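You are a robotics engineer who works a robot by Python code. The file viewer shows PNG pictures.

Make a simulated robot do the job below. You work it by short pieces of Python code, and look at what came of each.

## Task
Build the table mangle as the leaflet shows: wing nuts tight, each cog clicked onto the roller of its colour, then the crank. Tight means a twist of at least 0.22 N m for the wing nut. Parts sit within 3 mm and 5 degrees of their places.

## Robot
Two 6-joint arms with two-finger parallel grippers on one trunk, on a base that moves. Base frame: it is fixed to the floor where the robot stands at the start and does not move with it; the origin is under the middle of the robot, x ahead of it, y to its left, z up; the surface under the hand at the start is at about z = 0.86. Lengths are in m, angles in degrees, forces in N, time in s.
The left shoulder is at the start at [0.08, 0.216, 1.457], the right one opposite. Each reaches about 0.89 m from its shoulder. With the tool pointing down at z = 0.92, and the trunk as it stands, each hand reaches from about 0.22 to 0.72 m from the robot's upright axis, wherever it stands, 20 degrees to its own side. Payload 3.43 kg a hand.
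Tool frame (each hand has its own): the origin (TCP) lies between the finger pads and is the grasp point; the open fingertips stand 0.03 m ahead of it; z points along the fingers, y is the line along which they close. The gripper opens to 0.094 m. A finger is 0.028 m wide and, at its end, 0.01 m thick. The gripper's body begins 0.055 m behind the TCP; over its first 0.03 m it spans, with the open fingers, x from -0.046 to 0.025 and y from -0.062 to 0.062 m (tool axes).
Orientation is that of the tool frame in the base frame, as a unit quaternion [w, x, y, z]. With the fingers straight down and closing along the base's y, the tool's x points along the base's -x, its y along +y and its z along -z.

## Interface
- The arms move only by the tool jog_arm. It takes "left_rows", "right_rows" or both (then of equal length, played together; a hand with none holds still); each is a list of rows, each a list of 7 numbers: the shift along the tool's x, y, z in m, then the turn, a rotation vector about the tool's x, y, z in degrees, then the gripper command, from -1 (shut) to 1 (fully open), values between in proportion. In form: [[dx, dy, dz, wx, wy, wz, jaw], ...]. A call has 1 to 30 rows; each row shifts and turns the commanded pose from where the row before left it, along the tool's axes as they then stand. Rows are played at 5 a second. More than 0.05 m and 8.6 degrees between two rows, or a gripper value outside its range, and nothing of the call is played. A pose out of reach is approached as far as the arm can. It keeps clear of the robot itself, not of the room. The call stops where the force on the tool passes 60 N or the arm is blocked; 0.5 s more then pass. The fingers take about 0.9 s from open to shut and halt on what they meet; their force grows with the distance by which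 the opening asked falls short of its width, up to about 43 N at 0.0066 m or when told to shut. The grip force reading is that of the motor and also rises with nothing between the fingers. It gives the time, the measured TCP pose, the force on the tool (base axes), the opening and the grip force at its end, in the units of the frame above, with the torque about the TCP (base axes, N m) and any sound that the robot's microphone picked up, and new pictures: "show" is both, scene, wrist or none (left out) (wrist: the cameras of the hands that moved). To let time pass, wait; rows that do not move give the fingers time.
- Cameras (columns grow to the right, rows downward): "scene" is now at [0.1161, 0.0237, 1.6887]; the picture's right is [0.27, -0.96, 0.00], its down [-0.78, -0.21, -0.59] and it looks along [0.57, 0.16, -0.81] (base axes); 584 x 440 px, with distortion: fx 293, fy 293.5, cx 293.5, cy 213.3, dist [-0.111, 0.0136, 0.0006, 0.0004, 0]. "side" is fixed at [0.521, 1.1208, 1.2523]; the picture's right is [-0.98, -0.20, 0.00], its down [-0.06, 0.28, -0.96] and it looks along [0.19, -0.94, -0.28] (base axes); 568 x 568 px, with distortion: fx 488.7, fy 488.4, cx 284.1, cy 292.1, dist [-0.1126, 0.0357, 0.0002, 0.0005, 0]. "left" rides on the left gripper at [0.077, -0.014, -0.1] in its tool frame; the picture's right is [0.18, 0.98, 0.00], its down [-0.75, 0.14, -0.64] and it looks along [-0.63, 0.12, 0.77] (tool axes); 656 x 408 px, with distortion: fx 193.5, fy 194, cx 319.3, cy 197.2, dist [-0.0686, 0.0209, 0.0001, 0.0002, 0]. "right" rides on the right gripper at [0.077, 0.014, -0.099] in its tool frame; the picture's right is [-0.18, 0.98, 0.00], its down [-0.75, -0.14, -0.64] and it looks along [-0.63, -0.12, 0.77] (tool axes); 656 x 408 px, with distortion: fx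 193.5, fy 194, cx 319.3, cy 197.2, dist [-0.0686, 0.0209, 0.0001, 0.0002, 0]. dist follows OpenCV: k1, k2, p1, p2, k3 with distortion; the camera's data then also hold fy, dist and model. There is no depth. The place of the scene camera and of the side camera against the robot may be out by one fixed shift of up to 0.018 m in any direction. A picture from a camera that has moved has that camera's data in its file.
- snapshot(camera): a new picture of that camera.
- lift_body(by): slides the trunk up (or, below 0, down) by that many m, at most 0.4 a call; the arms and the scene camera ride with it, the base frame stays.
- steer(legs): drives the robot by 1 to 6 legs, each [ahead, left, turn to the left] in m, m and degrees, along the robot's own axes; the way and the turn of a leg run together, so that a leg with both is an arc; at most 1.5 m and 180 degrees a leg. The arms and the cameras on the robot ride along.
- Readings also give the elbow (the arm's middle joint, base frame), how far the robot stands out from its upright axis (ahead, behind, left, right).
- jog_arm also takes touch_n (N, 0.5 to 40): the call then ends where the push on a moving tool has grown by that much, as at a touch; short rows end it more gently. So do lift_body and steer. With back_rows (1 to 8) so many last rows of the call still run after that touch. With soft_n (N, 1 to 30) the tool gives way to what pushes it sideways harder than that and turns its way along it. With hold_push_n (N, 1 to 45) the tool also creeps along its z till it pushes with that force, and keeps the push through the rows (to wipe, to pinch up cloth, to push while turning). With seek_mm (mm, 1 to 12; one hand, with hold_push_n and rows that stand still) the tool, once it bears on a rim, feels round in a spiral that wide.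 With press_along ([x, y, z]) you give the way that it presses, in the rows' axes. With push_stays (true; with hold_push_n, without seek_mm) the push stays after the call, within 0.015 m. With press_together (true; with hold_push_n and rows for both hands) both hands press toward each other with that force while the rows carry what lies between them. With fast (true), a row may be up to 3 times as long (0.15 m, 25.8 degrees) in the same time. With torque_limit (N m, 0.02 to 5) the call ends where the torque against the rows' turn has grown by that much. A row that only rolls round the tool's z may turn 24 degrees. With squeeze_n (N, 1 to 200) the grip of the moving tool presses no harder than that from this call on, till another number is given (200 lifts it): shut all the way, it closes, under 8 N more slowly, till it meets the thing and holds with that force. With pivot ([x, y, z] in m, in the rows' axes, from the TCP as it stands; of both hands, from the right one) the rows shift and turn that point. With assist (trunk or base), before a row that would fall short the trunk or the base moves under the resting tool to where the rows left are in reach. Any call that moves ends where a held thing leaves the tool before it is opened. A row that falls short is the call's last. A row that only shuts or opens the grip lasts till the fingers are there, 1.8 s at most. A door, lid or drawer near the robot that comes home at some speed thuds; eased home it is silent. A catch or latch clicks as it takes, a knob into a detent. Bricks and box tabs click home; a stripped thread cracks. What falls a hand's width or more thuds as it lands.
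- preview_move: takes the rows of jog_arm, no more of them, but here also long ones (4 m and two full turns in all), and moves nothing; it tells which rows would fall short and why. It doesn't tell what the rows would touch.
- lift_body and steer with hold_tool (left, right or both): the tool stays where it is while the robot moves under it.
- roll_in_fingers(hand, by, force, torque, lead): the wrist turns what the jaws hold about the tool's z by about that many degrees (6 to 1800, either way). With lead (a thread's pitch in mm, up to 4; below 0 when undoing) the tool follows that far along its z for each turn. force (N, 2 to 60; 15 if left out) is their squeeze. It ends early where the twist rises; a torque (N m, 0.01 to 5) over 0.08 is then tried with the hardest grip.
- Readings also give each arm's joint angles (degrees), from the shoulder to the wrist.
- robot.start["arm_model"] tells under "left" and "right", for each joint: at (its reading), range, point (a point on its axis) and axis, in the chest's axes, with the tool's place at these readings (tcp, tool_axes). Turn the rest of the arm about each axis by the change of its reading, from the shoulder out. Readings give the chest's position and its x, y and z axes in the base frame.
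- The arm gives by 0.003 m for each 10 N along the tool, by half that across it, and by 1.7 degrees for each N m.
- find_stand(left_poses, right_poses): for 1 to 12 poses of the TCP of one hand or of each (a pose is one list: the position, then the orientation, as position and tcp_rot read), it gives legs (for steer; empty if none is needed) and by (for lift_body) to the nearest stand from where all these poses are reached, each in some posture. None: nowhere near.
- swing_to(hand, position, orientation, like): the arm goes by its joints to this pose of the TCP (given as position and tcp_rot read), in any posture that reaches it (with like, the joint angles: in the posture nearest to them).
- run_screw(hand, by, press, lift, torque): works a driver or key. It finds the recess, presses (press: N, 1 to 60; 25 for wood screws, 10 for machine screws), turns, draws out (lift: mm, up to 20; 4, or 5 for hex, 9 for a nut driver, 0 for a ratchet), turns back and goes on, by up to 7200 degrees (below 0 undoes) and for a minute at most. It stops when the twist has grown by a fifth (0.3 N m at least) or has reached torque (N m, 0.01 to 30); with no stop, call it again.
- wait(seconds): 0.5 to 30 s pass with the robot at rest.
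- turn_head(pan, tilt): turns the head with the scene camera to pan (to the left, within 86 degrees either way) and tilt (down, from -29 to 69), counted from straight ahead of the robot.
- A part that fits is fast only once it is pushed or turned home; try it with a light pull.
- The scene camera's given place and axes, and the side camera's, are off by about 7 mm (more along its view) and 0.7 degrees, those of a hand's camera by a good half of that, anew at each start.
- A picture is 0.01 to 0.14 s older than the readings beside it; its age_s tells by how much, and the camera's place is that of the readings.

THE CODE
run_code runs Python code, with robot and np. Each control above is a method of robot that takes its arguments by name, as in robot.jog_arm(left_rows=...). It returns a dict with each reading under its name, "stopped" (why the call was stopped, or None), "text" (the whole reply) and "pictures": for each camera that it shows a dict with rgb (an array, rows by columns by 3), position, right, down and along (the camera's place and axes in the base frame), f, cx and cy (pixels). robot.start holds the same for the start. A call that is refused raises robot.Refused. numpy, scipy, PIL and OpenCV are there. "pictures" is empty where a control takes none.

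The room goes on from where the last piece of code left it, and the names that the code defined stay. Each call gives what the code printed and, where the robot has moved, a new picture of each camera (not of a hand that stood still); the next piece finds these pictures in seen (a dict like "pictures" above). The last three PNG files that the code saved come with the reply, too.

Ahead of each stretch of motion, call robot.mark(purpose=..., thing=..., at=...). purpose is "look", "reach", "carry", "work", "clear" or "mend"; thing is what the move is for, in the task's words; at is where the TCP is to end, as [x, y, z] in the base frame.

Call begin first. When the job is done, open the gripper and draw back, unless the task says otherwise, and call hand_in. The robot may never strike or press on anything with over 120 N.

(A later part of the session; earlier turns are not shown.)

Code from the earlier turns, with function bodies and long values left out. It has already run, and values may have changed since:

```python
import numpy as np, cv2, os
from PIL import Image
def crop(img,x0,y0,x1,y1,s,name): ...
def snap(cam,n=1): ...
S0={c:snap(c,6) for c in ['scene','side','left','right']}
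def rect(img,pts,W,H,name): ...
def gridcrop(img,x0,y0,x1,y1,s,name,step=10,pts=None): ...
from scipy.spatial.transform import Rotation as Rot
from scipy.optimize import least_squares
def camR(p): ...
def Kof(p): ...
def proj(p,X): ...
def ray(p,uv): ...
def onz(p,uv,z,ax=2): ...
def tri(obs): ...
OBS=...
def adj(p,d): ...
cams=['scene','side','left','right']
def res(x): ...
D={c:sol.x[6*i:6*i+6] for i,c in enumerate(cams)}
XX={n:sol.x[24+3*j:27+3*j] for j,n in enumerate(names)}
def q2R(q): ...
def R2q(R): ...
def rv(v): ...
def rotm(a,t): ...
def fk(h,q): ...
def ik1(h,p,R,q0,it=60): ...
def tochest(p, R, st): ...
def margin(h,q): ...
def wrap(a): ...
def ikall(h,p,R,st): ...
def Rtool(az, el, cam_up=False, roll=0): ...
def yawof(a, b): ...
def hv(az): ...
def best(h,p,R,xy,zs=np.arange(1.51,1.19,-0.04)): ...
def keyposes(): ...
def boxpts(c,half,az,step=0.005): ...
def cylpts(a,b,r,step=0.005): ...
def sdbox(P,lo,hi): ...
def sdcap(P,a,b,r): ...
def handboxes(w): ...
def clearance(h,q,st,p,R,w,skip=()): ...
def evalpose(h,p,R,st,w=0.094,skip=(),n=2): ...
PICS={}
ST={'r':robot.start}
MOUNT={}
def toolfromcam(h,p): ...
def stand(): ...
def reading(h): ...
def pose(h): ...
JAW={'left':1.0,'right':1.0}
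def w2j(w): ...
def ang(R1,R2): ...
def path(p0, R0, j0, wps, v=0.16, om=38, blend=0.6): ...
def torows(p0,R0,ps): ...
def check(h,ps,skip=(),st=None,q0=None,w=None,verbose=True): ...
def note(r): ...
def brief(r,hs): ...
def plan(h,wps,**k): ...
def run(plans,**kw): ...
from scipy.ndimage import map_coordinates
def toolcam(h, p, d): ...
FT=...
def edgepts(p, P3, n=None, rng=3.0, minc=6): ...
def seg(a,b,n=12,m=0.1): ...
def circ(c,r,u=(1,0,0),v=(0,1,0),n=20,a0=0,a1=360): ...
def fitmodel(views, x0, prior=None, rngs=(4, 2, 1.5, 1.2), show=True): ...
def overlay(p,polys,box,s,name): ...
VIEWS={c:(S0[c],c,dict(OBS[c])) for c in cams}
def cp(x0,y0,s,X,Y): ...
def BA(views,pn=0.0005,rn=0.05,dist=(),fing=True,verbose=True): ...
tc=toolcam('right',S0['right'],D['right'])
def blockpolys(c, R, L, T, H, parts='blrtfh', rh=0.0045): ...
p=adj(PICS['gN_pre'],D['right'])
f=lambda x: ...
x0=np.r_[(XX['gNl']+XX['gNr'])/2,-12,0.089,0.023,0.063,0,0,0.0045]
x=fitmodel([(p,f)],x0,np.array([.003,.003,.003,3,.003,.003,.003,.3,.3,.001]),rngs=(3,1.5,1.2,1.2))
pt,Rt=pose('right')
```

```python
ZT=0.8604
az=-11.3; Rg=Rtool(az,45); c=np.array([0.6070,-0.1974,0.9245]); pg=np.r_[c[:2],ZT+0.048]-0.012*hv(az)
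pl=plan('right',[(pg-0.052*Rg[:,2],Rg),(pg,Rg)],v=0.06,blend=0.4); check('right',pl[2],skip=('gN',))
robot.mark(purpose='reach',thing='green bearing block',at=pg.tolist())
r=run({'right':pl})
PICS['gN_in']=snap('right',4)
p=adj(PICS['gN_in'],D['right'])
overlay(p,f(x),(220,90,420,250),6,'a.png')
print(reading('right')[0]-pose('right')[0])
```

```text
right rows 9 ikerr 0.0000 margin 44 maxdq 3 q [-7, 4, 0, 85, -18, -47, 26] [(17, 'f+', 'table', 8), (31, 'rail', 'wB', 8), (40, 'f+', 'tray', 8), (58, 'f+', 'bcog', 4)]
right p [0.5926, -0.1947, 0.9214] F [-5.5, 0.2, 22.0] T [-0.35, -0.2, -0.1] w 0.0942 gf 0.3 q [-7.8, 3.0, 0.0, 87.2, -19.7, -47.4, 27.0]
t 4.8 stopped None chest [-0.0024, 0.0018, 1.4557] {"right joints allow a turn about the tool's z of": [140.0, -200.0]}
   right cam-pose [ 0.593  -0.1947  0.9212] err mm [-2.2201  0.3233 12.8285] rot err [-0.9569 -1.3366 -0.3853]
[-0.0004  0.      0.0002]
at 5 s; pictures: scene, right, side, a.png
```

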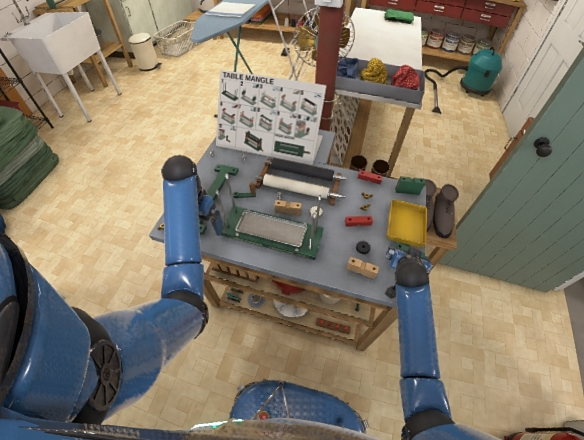

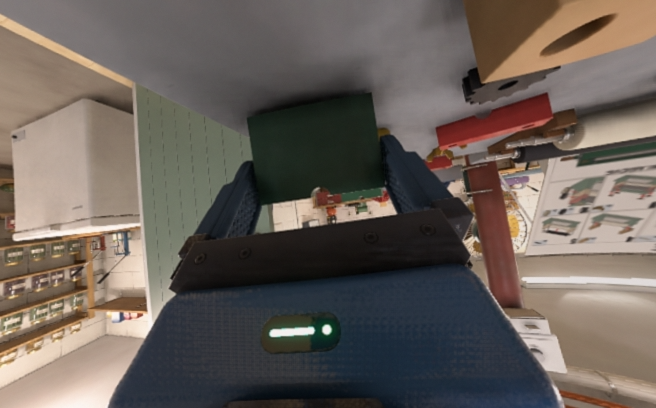

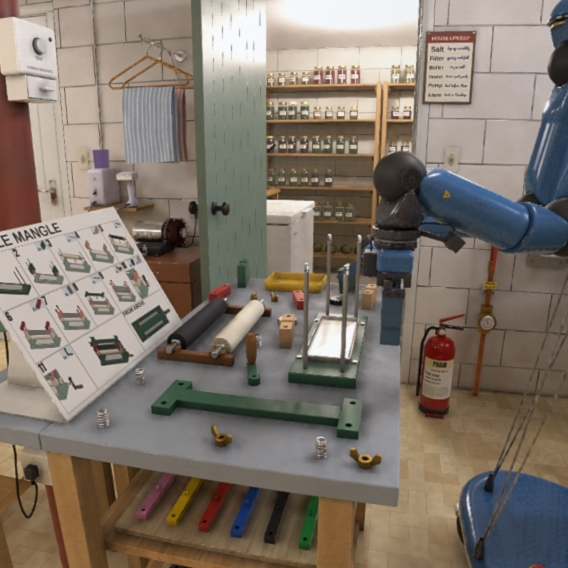

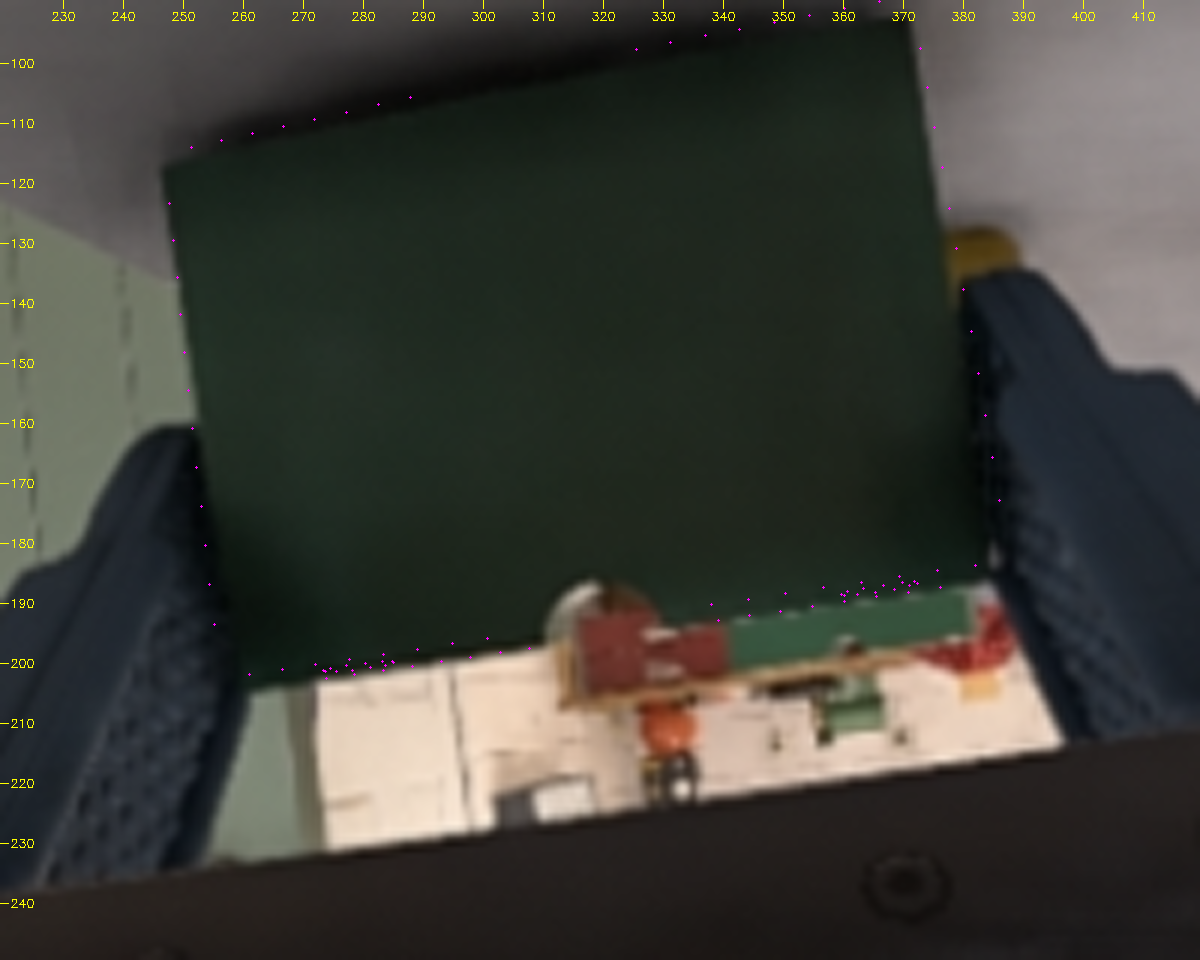

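```python
def bright(img,g=0.55): return (255*(img/255.)**g).astype(np.uint8)
gridcrop(bright(S0['right']['rgb']),200,150,290,250,12,'a.png')
gridcrop(bright(S0['right']['rgb']),365,125,455,225,12,'b.png')
p=adj(PICS['gN_in'],D['right'])
f2=lambda y: blockpolys(y[:3],rv([0,0,y[3]])@rv([y[4],y[5],0]),0.0891,0.024,0.064,parts='blrt')
y=fitmodel([(p,f2)],np.r_[x[:3],-11,0,2],np.array([.003,.003,.003,3,2,5]),rngs=(3,1.5,1.2))
pt,Rt=pose('right'); print('block in tool',Rt.T@(y[:3]-pt), np.degrees(Rot.from_matrix(Rt.T@rv([0,0,y[3]])@rv([y[4],y[5],0])@Rtool(0,45)).as_rotvec()))
pb=dict(p); pb['rgb']=bright(p['rgb']); overlay(pb,f2(y),(220,85,420,245),6,'c.png')
```

```text
fit [ 0.6066 -0.1958  0.9259 -6.5678 -0.2333  3.158 ] n 48 med res px 0.39 sd [0.0007 0.0002 0.0002 0.5924 0.142  0.6626]
block in tool [-0.0127  0.0016  0.0066] [-3.8915  4.6148 -3.3772]
at 5 s; pictures: a.png, b.png, c.png
```

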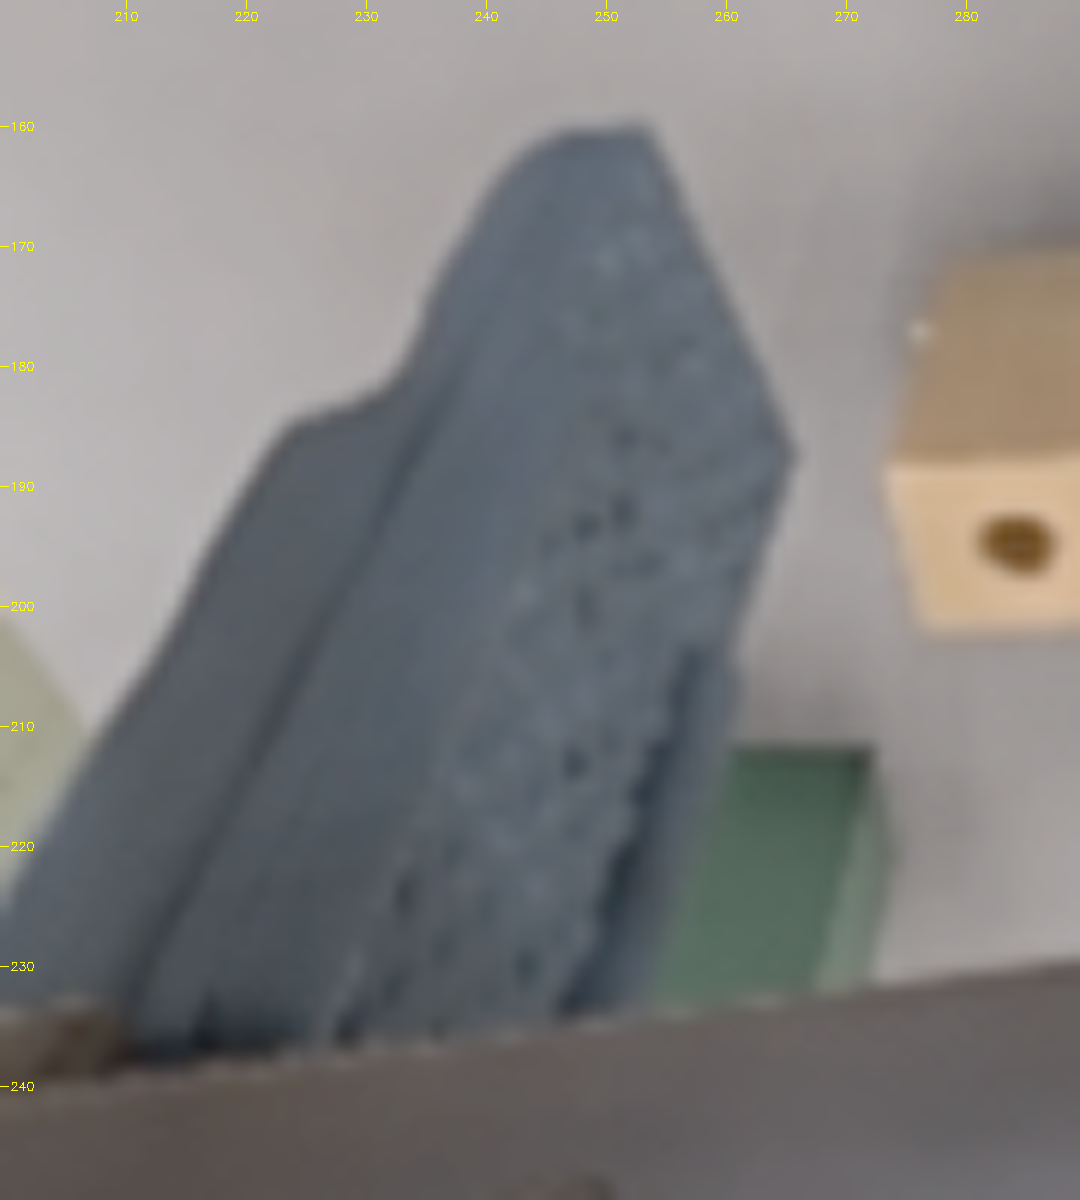

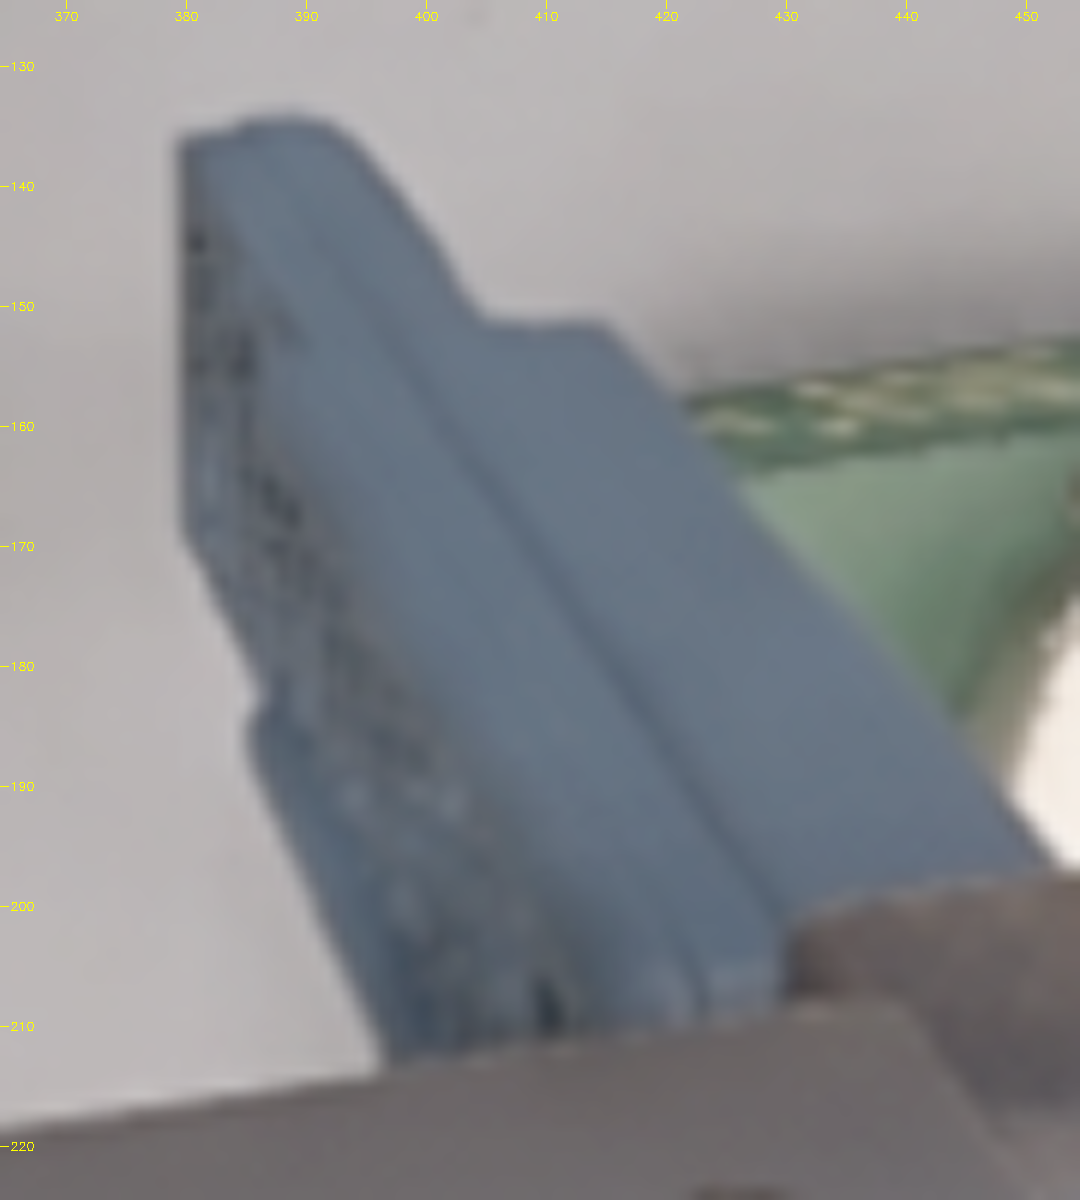

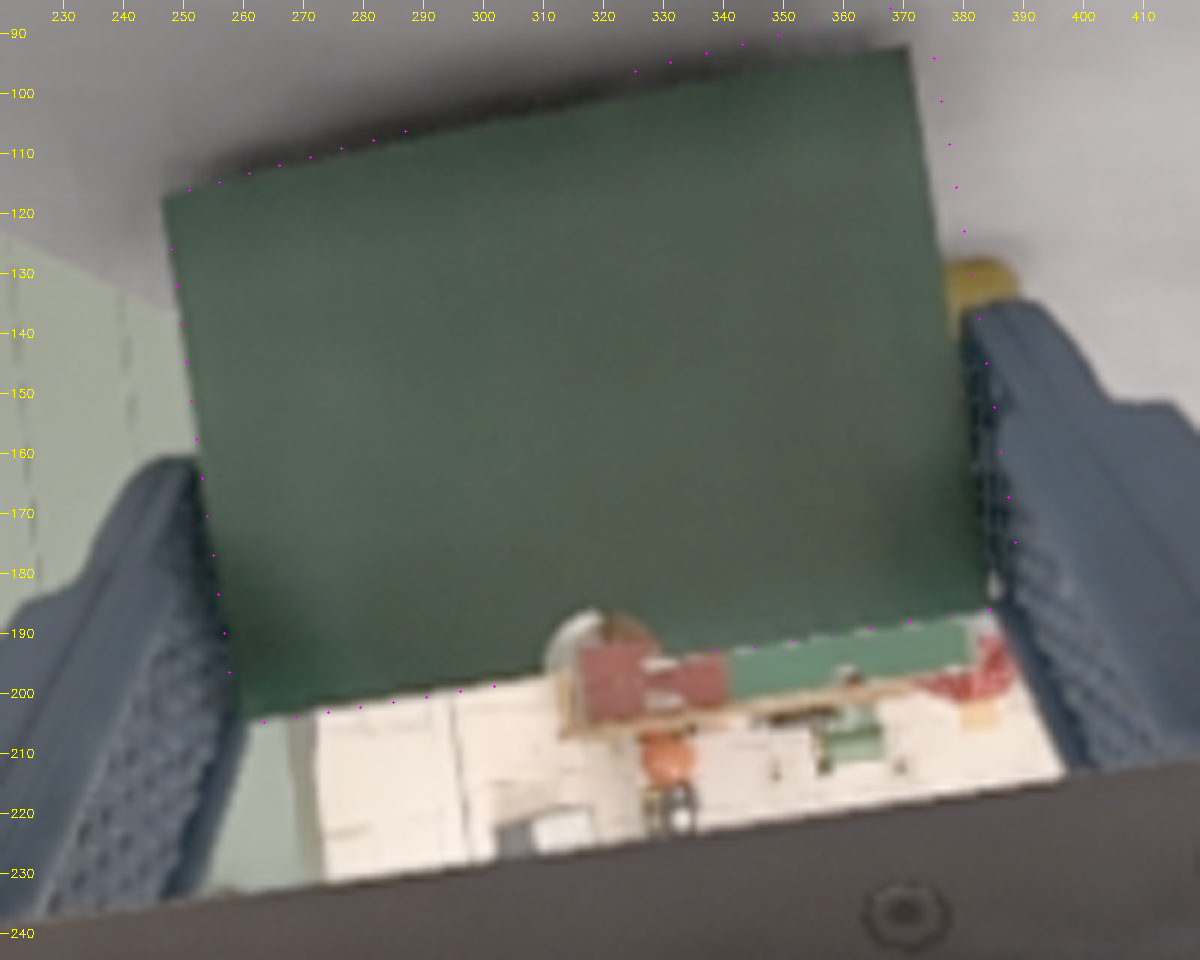

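```python
tc=toolcam('right',S0['right'],D['right'])
polys=[]
for s in (1,-1):
    for xx in (.014,-.014): polys.append(np.array([[xx,s*.047,z] for z in np.arange(0.03,-0.041,-0.005)]))
tb=dict(tc); tb['rgb']=bright(PICS['gN_pre']['rgb']); overlay(tb,polys,(200,150,290,250),12,'a.png'); overlay(tb,polys,(365,125,455,225),12,'b.png')
for uv in [(260.8,205.5),(256.3,203.5),(252.3,232.5),(245.5,234),(385.1,185.5),(396.7,213)]:
    print(uv,'on x=-.014',onz(tc,uv,-.014,0),'on |y|=.047',onz(tc,uv,.047*np.sign(uv[0]-320),1))
p=adj(PICS['gN_in'],D['right'])
cs=[(246.7,117.3),(370.7,91.8),(384.0,186.2),(258.3,204.8)]
def cor(y): return np.array([(-.012,-.0446,-.064),(-.012,.0446,-.064),(-.012,.0446,0),(-.012,-.0446,0)])@(rv([0,0,y[3]])@rv([y[4],y[5],0])).T+y[:3]
s=least_squares(lambda y:(proj(p,cor(y))-cs).ravel(),np.r_[x[:3],-11,0,2],x_scale=[.001]*3+[1]*3); print(s.x,s.fun)
print('block in tool',Rt.T@(s.x[:3]-pt),(cor(s.x)-pt)@Rt)
gridcrop(bright(snap('scene',4)['rgb']),375,230,440,290,16,'c.png')
```

```text
(260.8, 205.5) on x=-.014 [-0.014  -0.047   0.0084] on |y|=.047 [-0.014  -0.047   0.0083]
(256.3, 203.5) on x=-.014 [-0.014  -0.0515  0.0117] on |y|=.047 [-0.0079 -0.047   0.004 ]
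(252.3, 232.5) on x=-.014 [-0.014  -0.047  -0.0179] on |y|=.047 [-0.014  -0.047  -0.0178]
(245.5, 234) on x=-.014 [-0.014  -0.0517 -0.0184] on |y|=.047 [-0.0077 -0.047  -0.0242]
(385.1, 185.5) on x=-.014 [-0.014   0.0459  0.0089] on |y|=.047 [-0.0172  0.047   0.0128]
(396.7, 213) on x=-.014 [-0.014   0.0455 -0.0185] on |y|=.047 [-0.0184  0.047  -0.0145]
[  0.6126  -0.1998   0.9248 -10.7174   0.2725   4.5942] [-0.2391  0.104  -0.2637  0.0786  0.3847  0.2704  0.105  -0.4797]
block in tool [-0.0165 -0.001   0.0123] [[ 0.0409 -0.0448  0.0442]
 [ 0.0408  0.0443  0.0421]
 [-0.009   0.0434  0.0019]
 [-0.0089 -0.0458  0.004 ]]
at 5 s; pictures: a.png, b.png, c.png
```

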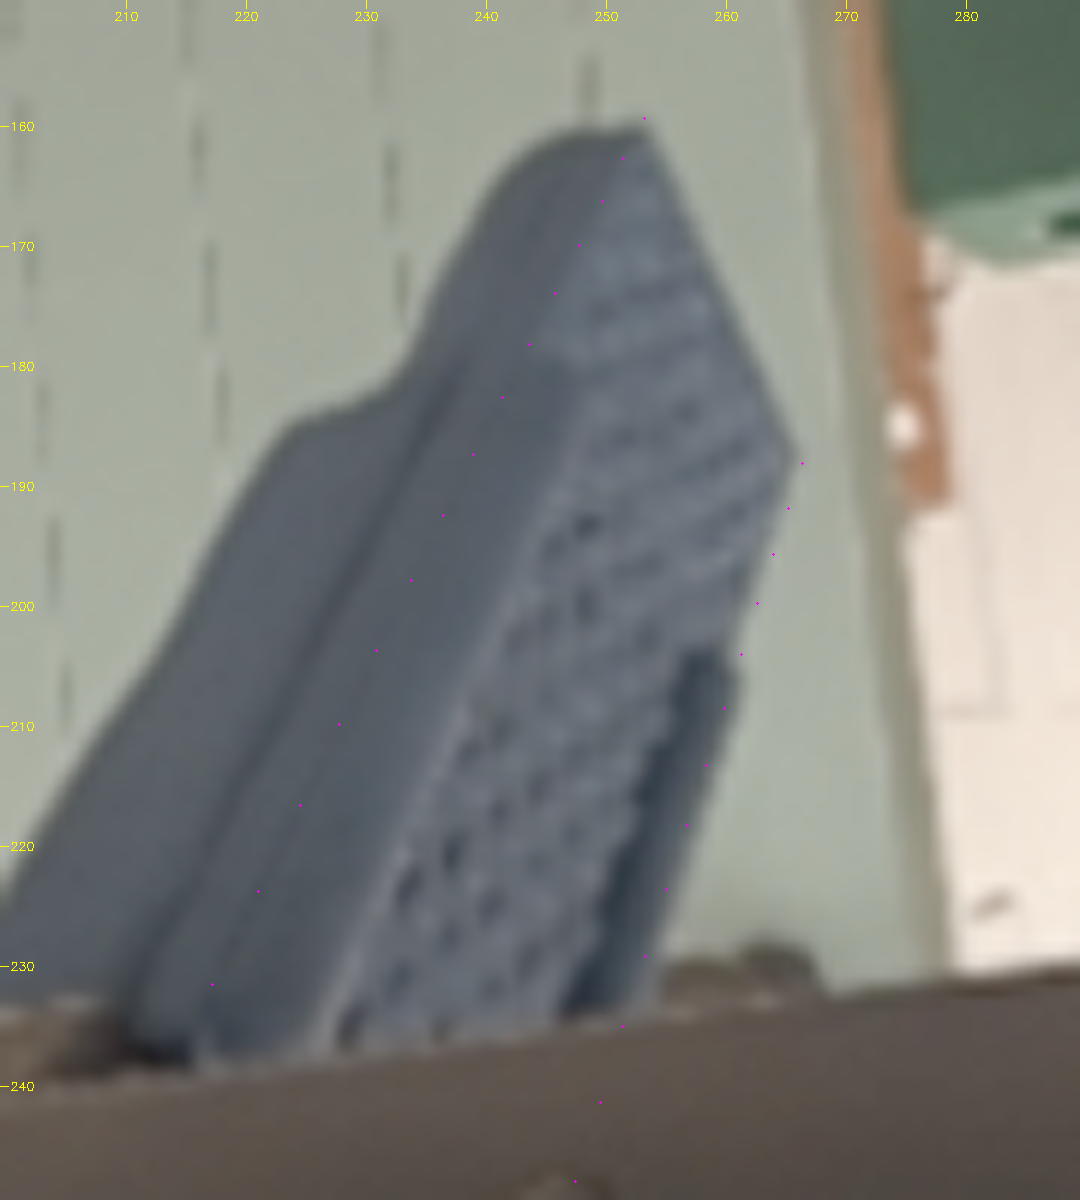

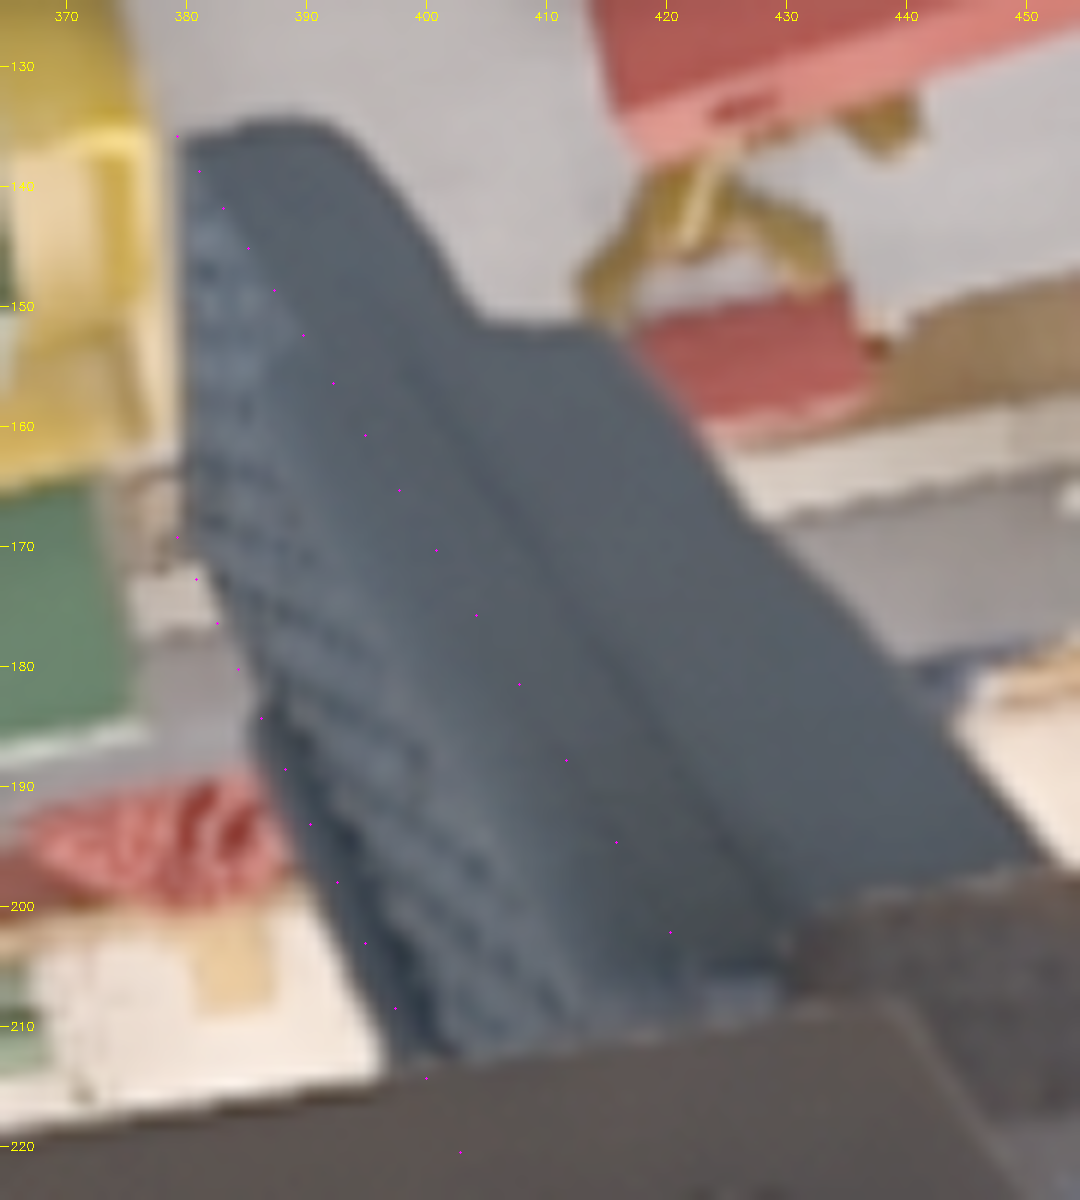

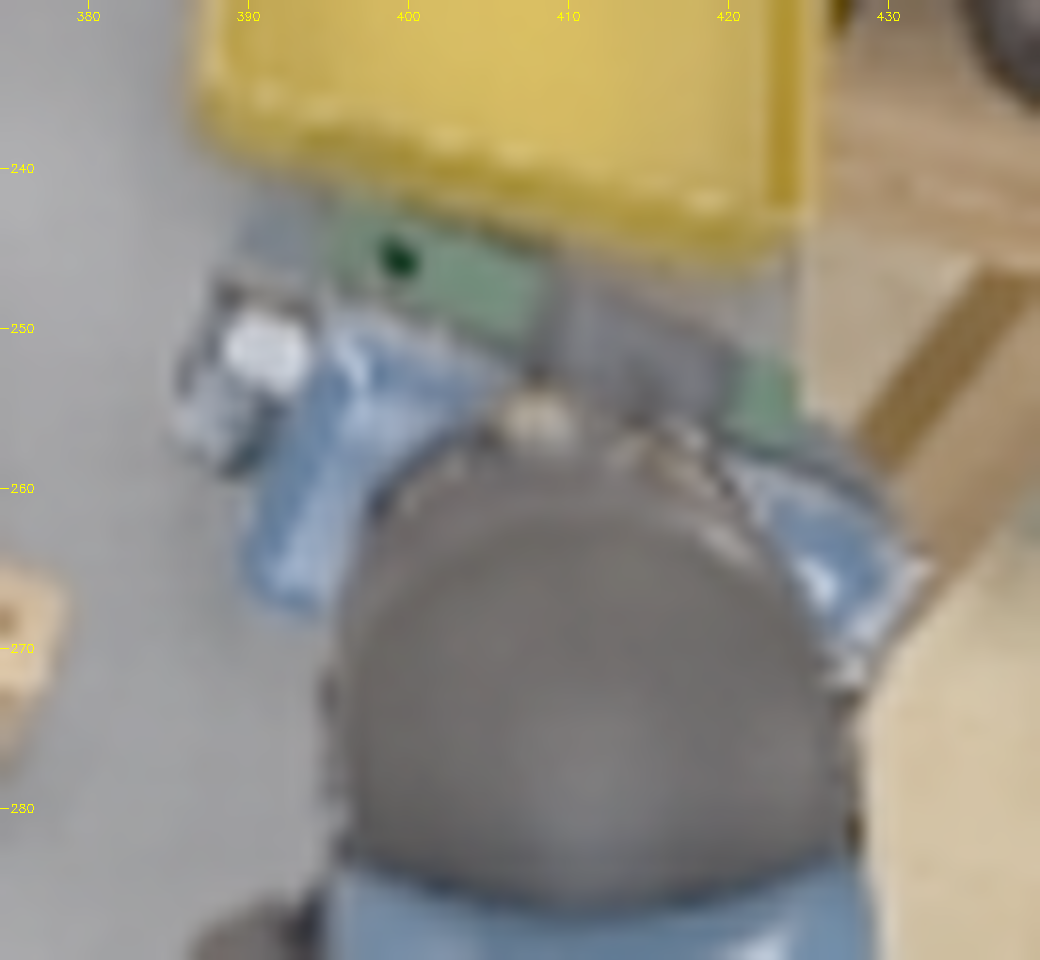

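```python
def fkpose(h):
    r=ST['r']; p,R,_,_=fk(h,r[h+'_joint angles']); A=np.array(r['chest axes']).T; u,_,vt=np.linalg.svd(A); A=u@vt
    return A@p+r['chest position'],A@R
print('fk',fkpose('right')[0],'read',reading('right')[0],'cam',pose('right')[0],ST['r']['chest axes'])
CMD={'right':(pl[2][-1][0],pl[2][-1][1]),'left':pose('left')}
def plan(h,wps,sync=False,**k):
    p0,R0=sync if isinstance(sync,tuple) else (pose(h) if sync else CMD[h]); return p0,R0,path(p0,R0,JAW[h],wps,**k)
def run(plans,**kw):
    rows={h:torows(*pl) for h,pl in plans.items()}; n=max(len(x) for x in rows.values())
    for h in rows: rows[h]+= [[0,0,0,0,0,0,rows[h][-1][6]]]*(n-len(rows[h]))
    for i in range(0,n,30):
        r=note(robot.jog_arm(**{h+'_rows':rows[h][i:i+30] for h in rows},**kw))
        for h in rows: JAW[h]=rows[h][min(i+30,n)-1][6]
        if r['stopped']: break
    brief(r,rows.keys())
    for h,pl in plans.items():
        e=pl[2][-1]; CMD[h]=(e[0],e[1]); rep(h)
    return r
def rep(h):
    e=CMD[h]
    for n,(p,R) in (('cam',pose(h)),('read',reading(h)),('fk',fkpose(h))): print('  ',h,n,p,'err mm',((p-e[0])*1000).round(1),'rot',np.degrees(Rot.from_matrix(R@e[1].T).as_rotvec()).round(2))
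pg=np.r_[c[:2],0.9245+0.0055]-0.0175*hv(az)
pl=plan('right',[(pg,Rg)],v=0.03,blend=0.4)
robot.mark(purpose='mend',thing='green bearing block',at=pg.tolist())
r=run({'right':pl})
PICS['gN_in']=snap('right',4)
p=adj(PICS['gN_in'],D['right'])
overlay(p,f(x),(220,80,420,240),6,'a.png')
```

```text
fk [ 0.5938 -0.1952  0.9204] read [ 0.5926 -0.1947  0.9214] cam [ 0.593  -0.1947  0.9212] [[1.0, 0.0, 0.0027], [0.0, 1.0, -0.001], [-0.0027, 0.001, 1.0]]
right p [0.5886, -0.1966, 0.9284] F [-0.7, 1.0, -3.9] T [0.03, 0.06, 0.0] w 0.0942 gf 0.6 q [-7.6, 2.2, 0.0, 90.8, -17.5, -51.1, 25.0]
t 6.4 stopped None chest [0.0011, 0.0002, 1.4564] {"right joints allow a turn about the tool's z of": [140.0, -190.0]}
   right cam [ 0.5893 -0.1954  0.9289] err mm [-0.5 -1.4 -1.1] rot [-0.05  0.16 -0.28]
   right read [ 0.5886 -0.1966  0.9284] err mm [-1.2 -2.6 -1.6] rot [-0.13  0.23 -0.32]
   right fk [ 0.5888 -0.196   0.9299] err mm [-1.1 -2.  -0.1] rot [-0.1   0.17 -0.34]
at 6 s; pictures: scene, right, left, side, a.png
```

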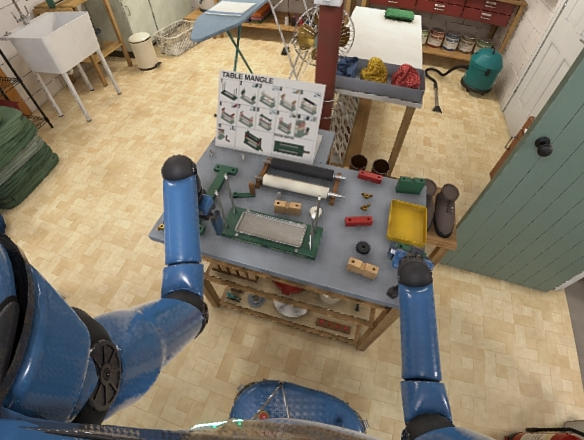

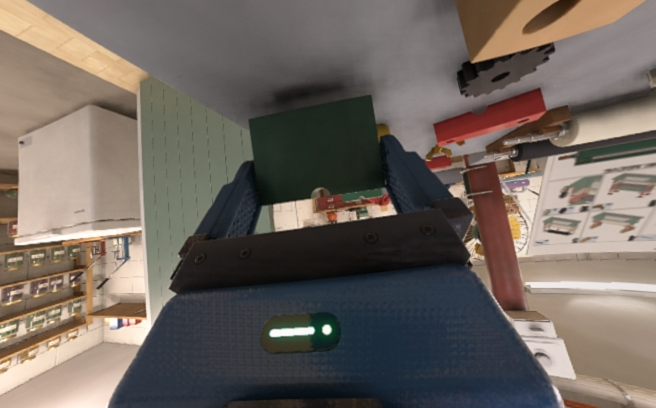

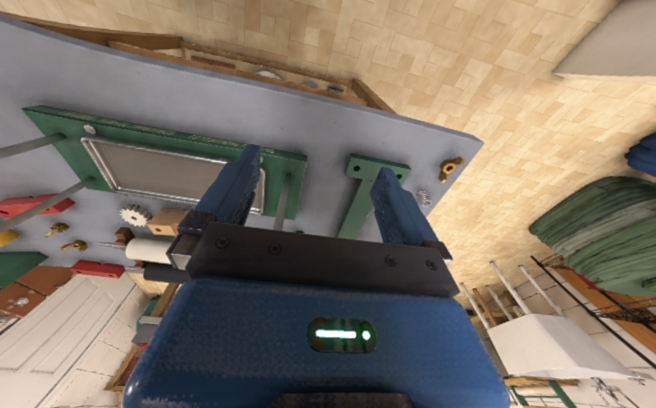

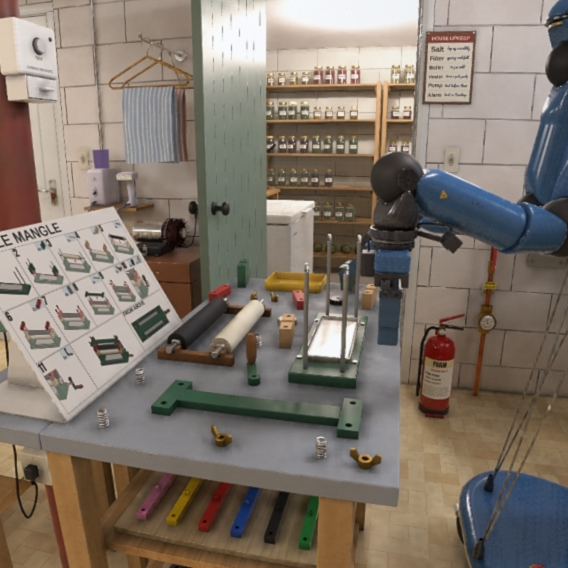

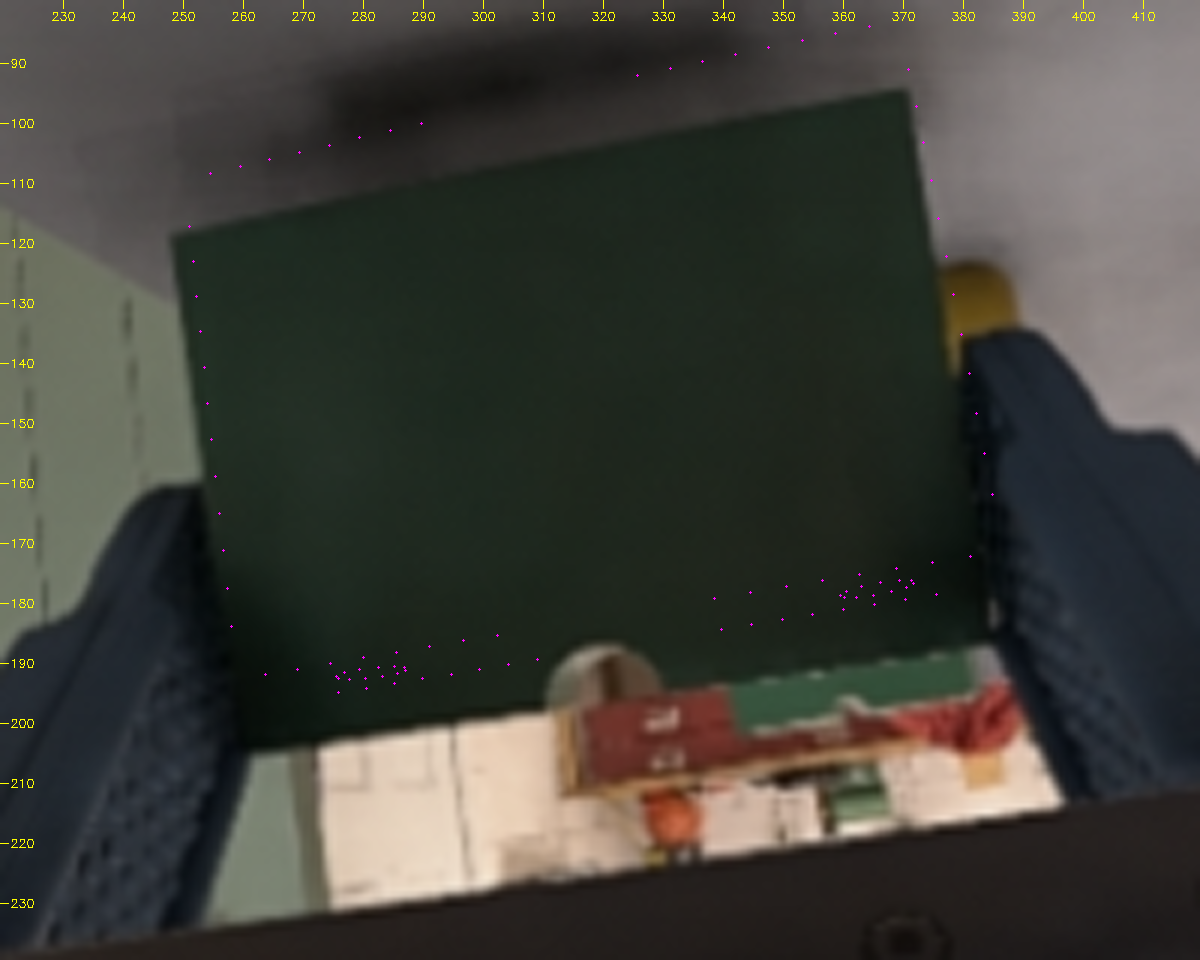

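```python
def inhand(h,pic,L,H,y0,parts='blrt',T=0.024,el=45,prior=None,rngs=(2,1.5,1.2),free=False):
    # block pose in a frame at the TCP that is level when the hand has its planned slant
    tc=toolcam(h,pic,D[h]); A=Rtool(0,el); q=dict(tc); q['position']=A@tc['position']; q['right'],q['down'],q['along']=(A@camR(tc)).T
    f=lambda y: blockpolys(y[:3],rv([0,0,y[3]])@rv([y[4],y[5],0]),L,T,H,parts=parts)
    y=fitmodel([(q,f)],y0,np.array([.003,.003,.003,2,2,5]) if prior is None else prior,rngs=rngs)
    return y,q,f
robot.mark(purpose='mend',thing='green bearing block',at=pg.tolist())
r=note(robot.jog_arm(right_rows=[[0,0,0,0,0,0,-1]])); JAW['right']=-1; brief(r,['right'])
PICS['gN_held']=snap('right',4)
gridcrop(bright(PICS['gN_held']['rgb']),230,85,410,225,7,'a.png')
```

```text
right p [0.5886, -0.195, 0.9292] F [0.0, 0.2, -0.2] T [0.0, 0.04, -0.01] w 0.0938 gf 41.7 q [-7.7, 2.2, 0.0, 91.1, -17.3, -51.6, 24.8]
t 7.7 stopped None chest [0.0008, 0.0002, 1.4564] {'left_mean force': [-0.16, 0.03, -0.19], 'right_mean force': [0.02, -0.06, -0.12], "right joints allow a turn about the tool's z of": [140.0, -190.0]}
at 8 s; pictures: scene, side, a.png
```

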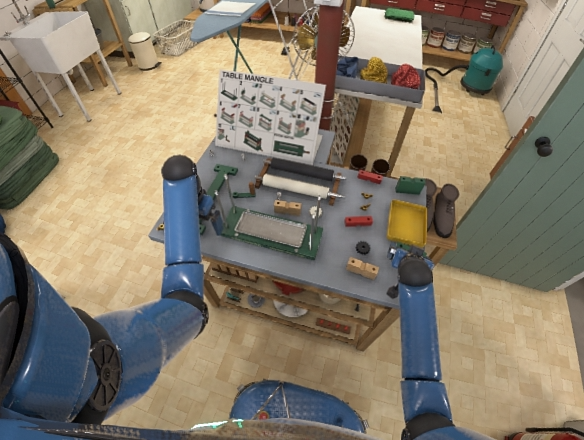

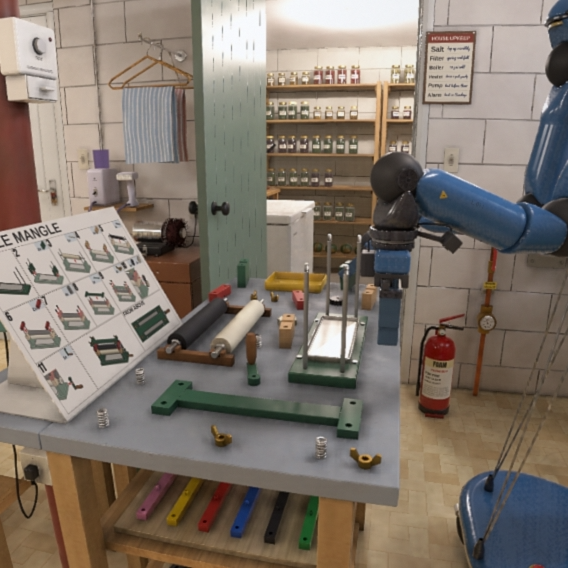

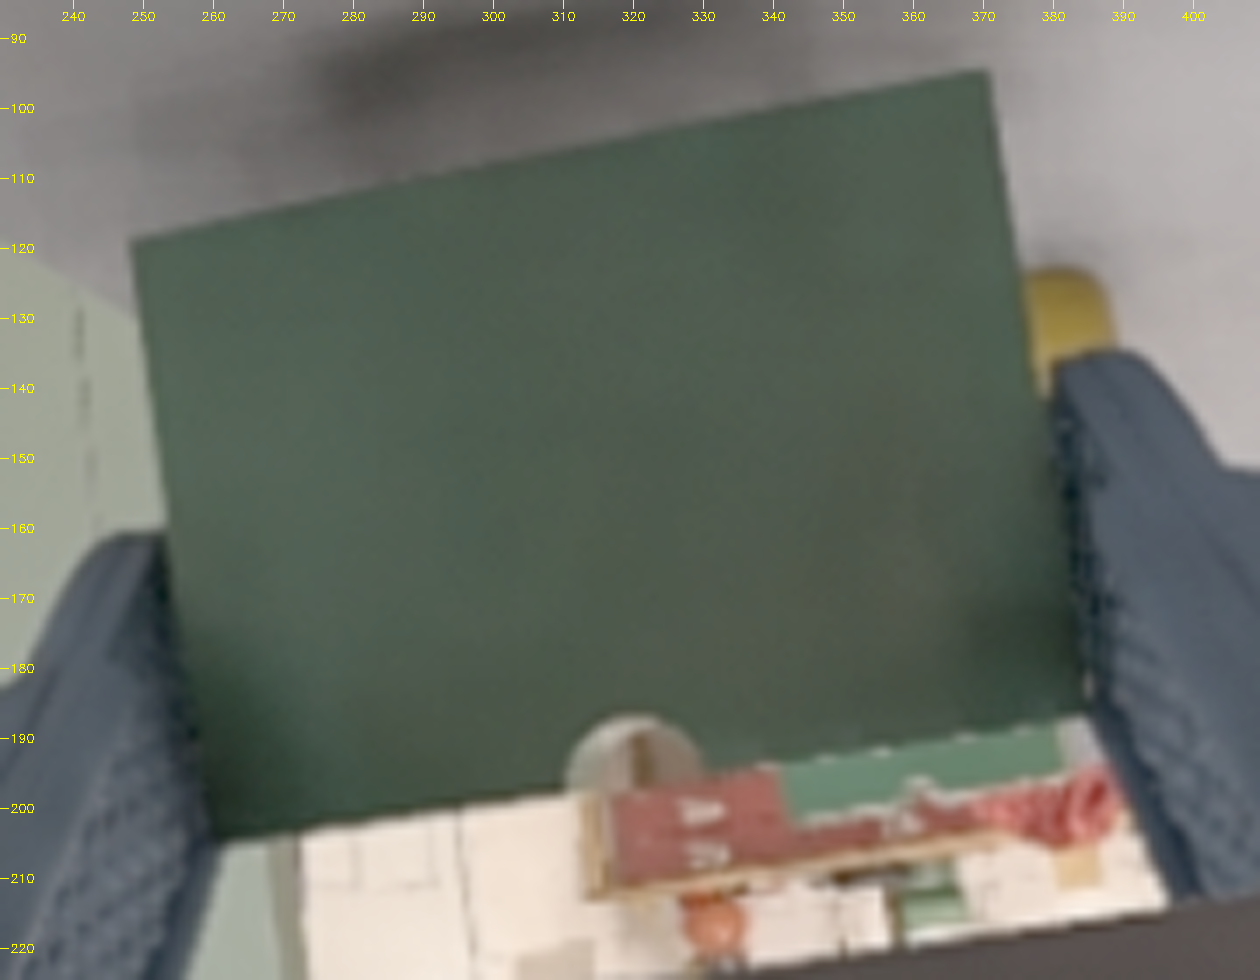

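```python
def wbp(x,k):
    e=x[4+6*k:10+6*k]; R=rv([0,0,e[3]])@rv([e[4],e[5],0]); L,T,H,rh=x[:4]
    if k==0: P=blockpolys(e[:3],R,L,T,H,'lrtfh',rh)
    else: P=blockpolys(e[:3],R,L,T,H,'tfh',rh)+[seg((-T/2,-L/2,-.02),(-T/2,-L/2,0),8)@R.T+e[:3]]
    return P+[seg((-T/2,s*L/2,0),(T/2,s*L/2,0),8)@R.T+e[:3] for s in (1,-1)]
cw=(XX['wBl']+XX['wBr'])/2; e0=np.r_[cw,yawof(XX['wBl'],XX['wBr']),0,0]
vs=[(adj(S0['right'],D['right']),lambda x:wbp(x,0)),(adj(PICS['gN_pre'],D['right']),lambda x:wbp(x,1))]
xw=fitmodel(vs,np.r_[.0895,.024,.04,.0045,e0,e0],np.r_[.003,.003,.001,.001,[.003,.003,.003,1,.3,.3]*2],rngs=(4,2.5,1.5,1.2,1.2))
overlay(vs[1][0],wbp(xw,1),(380,0,640,100),5,'b.png'); overlay(vs[0][0],wbp(xw,0),(260,155,355,215),12,'c.png')
y,q,fy=inhand('right',PICS['gN_held'],0.0893,0.064,[0.0215,-0.001,0.003,0.5,-0.7,7])
overlay(q,fy(y),(230,85,410,225),7,'a.png')
```

```text
fit [ 0.0897  0.0238  0.04    0.0045  0.5418 -0.0716  0.8996 -8.1971 -0.4675  0.1229  0.5447 -0.0722  0.9017 -8.1821 -0.1904 -0.449 ] n 168 med res px 0.14 sd [0.0002 0.0002 0.001  0.     0.0004 0.0001 0.0006 0.3362 0.3801 0.3041 0.0005 0.0002 0.0003 0.2667 0.1826 0.2935]
fit [ 0.0212 -0.0003  0.0037 -0.23    0.3965  5.6371] n 53 med res px 0.12 sd [0.0004 0.0001 0.0001 0.3108 0.1253 0.4318]
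at 8 s; pictures: b.png, c.png, a.png
```

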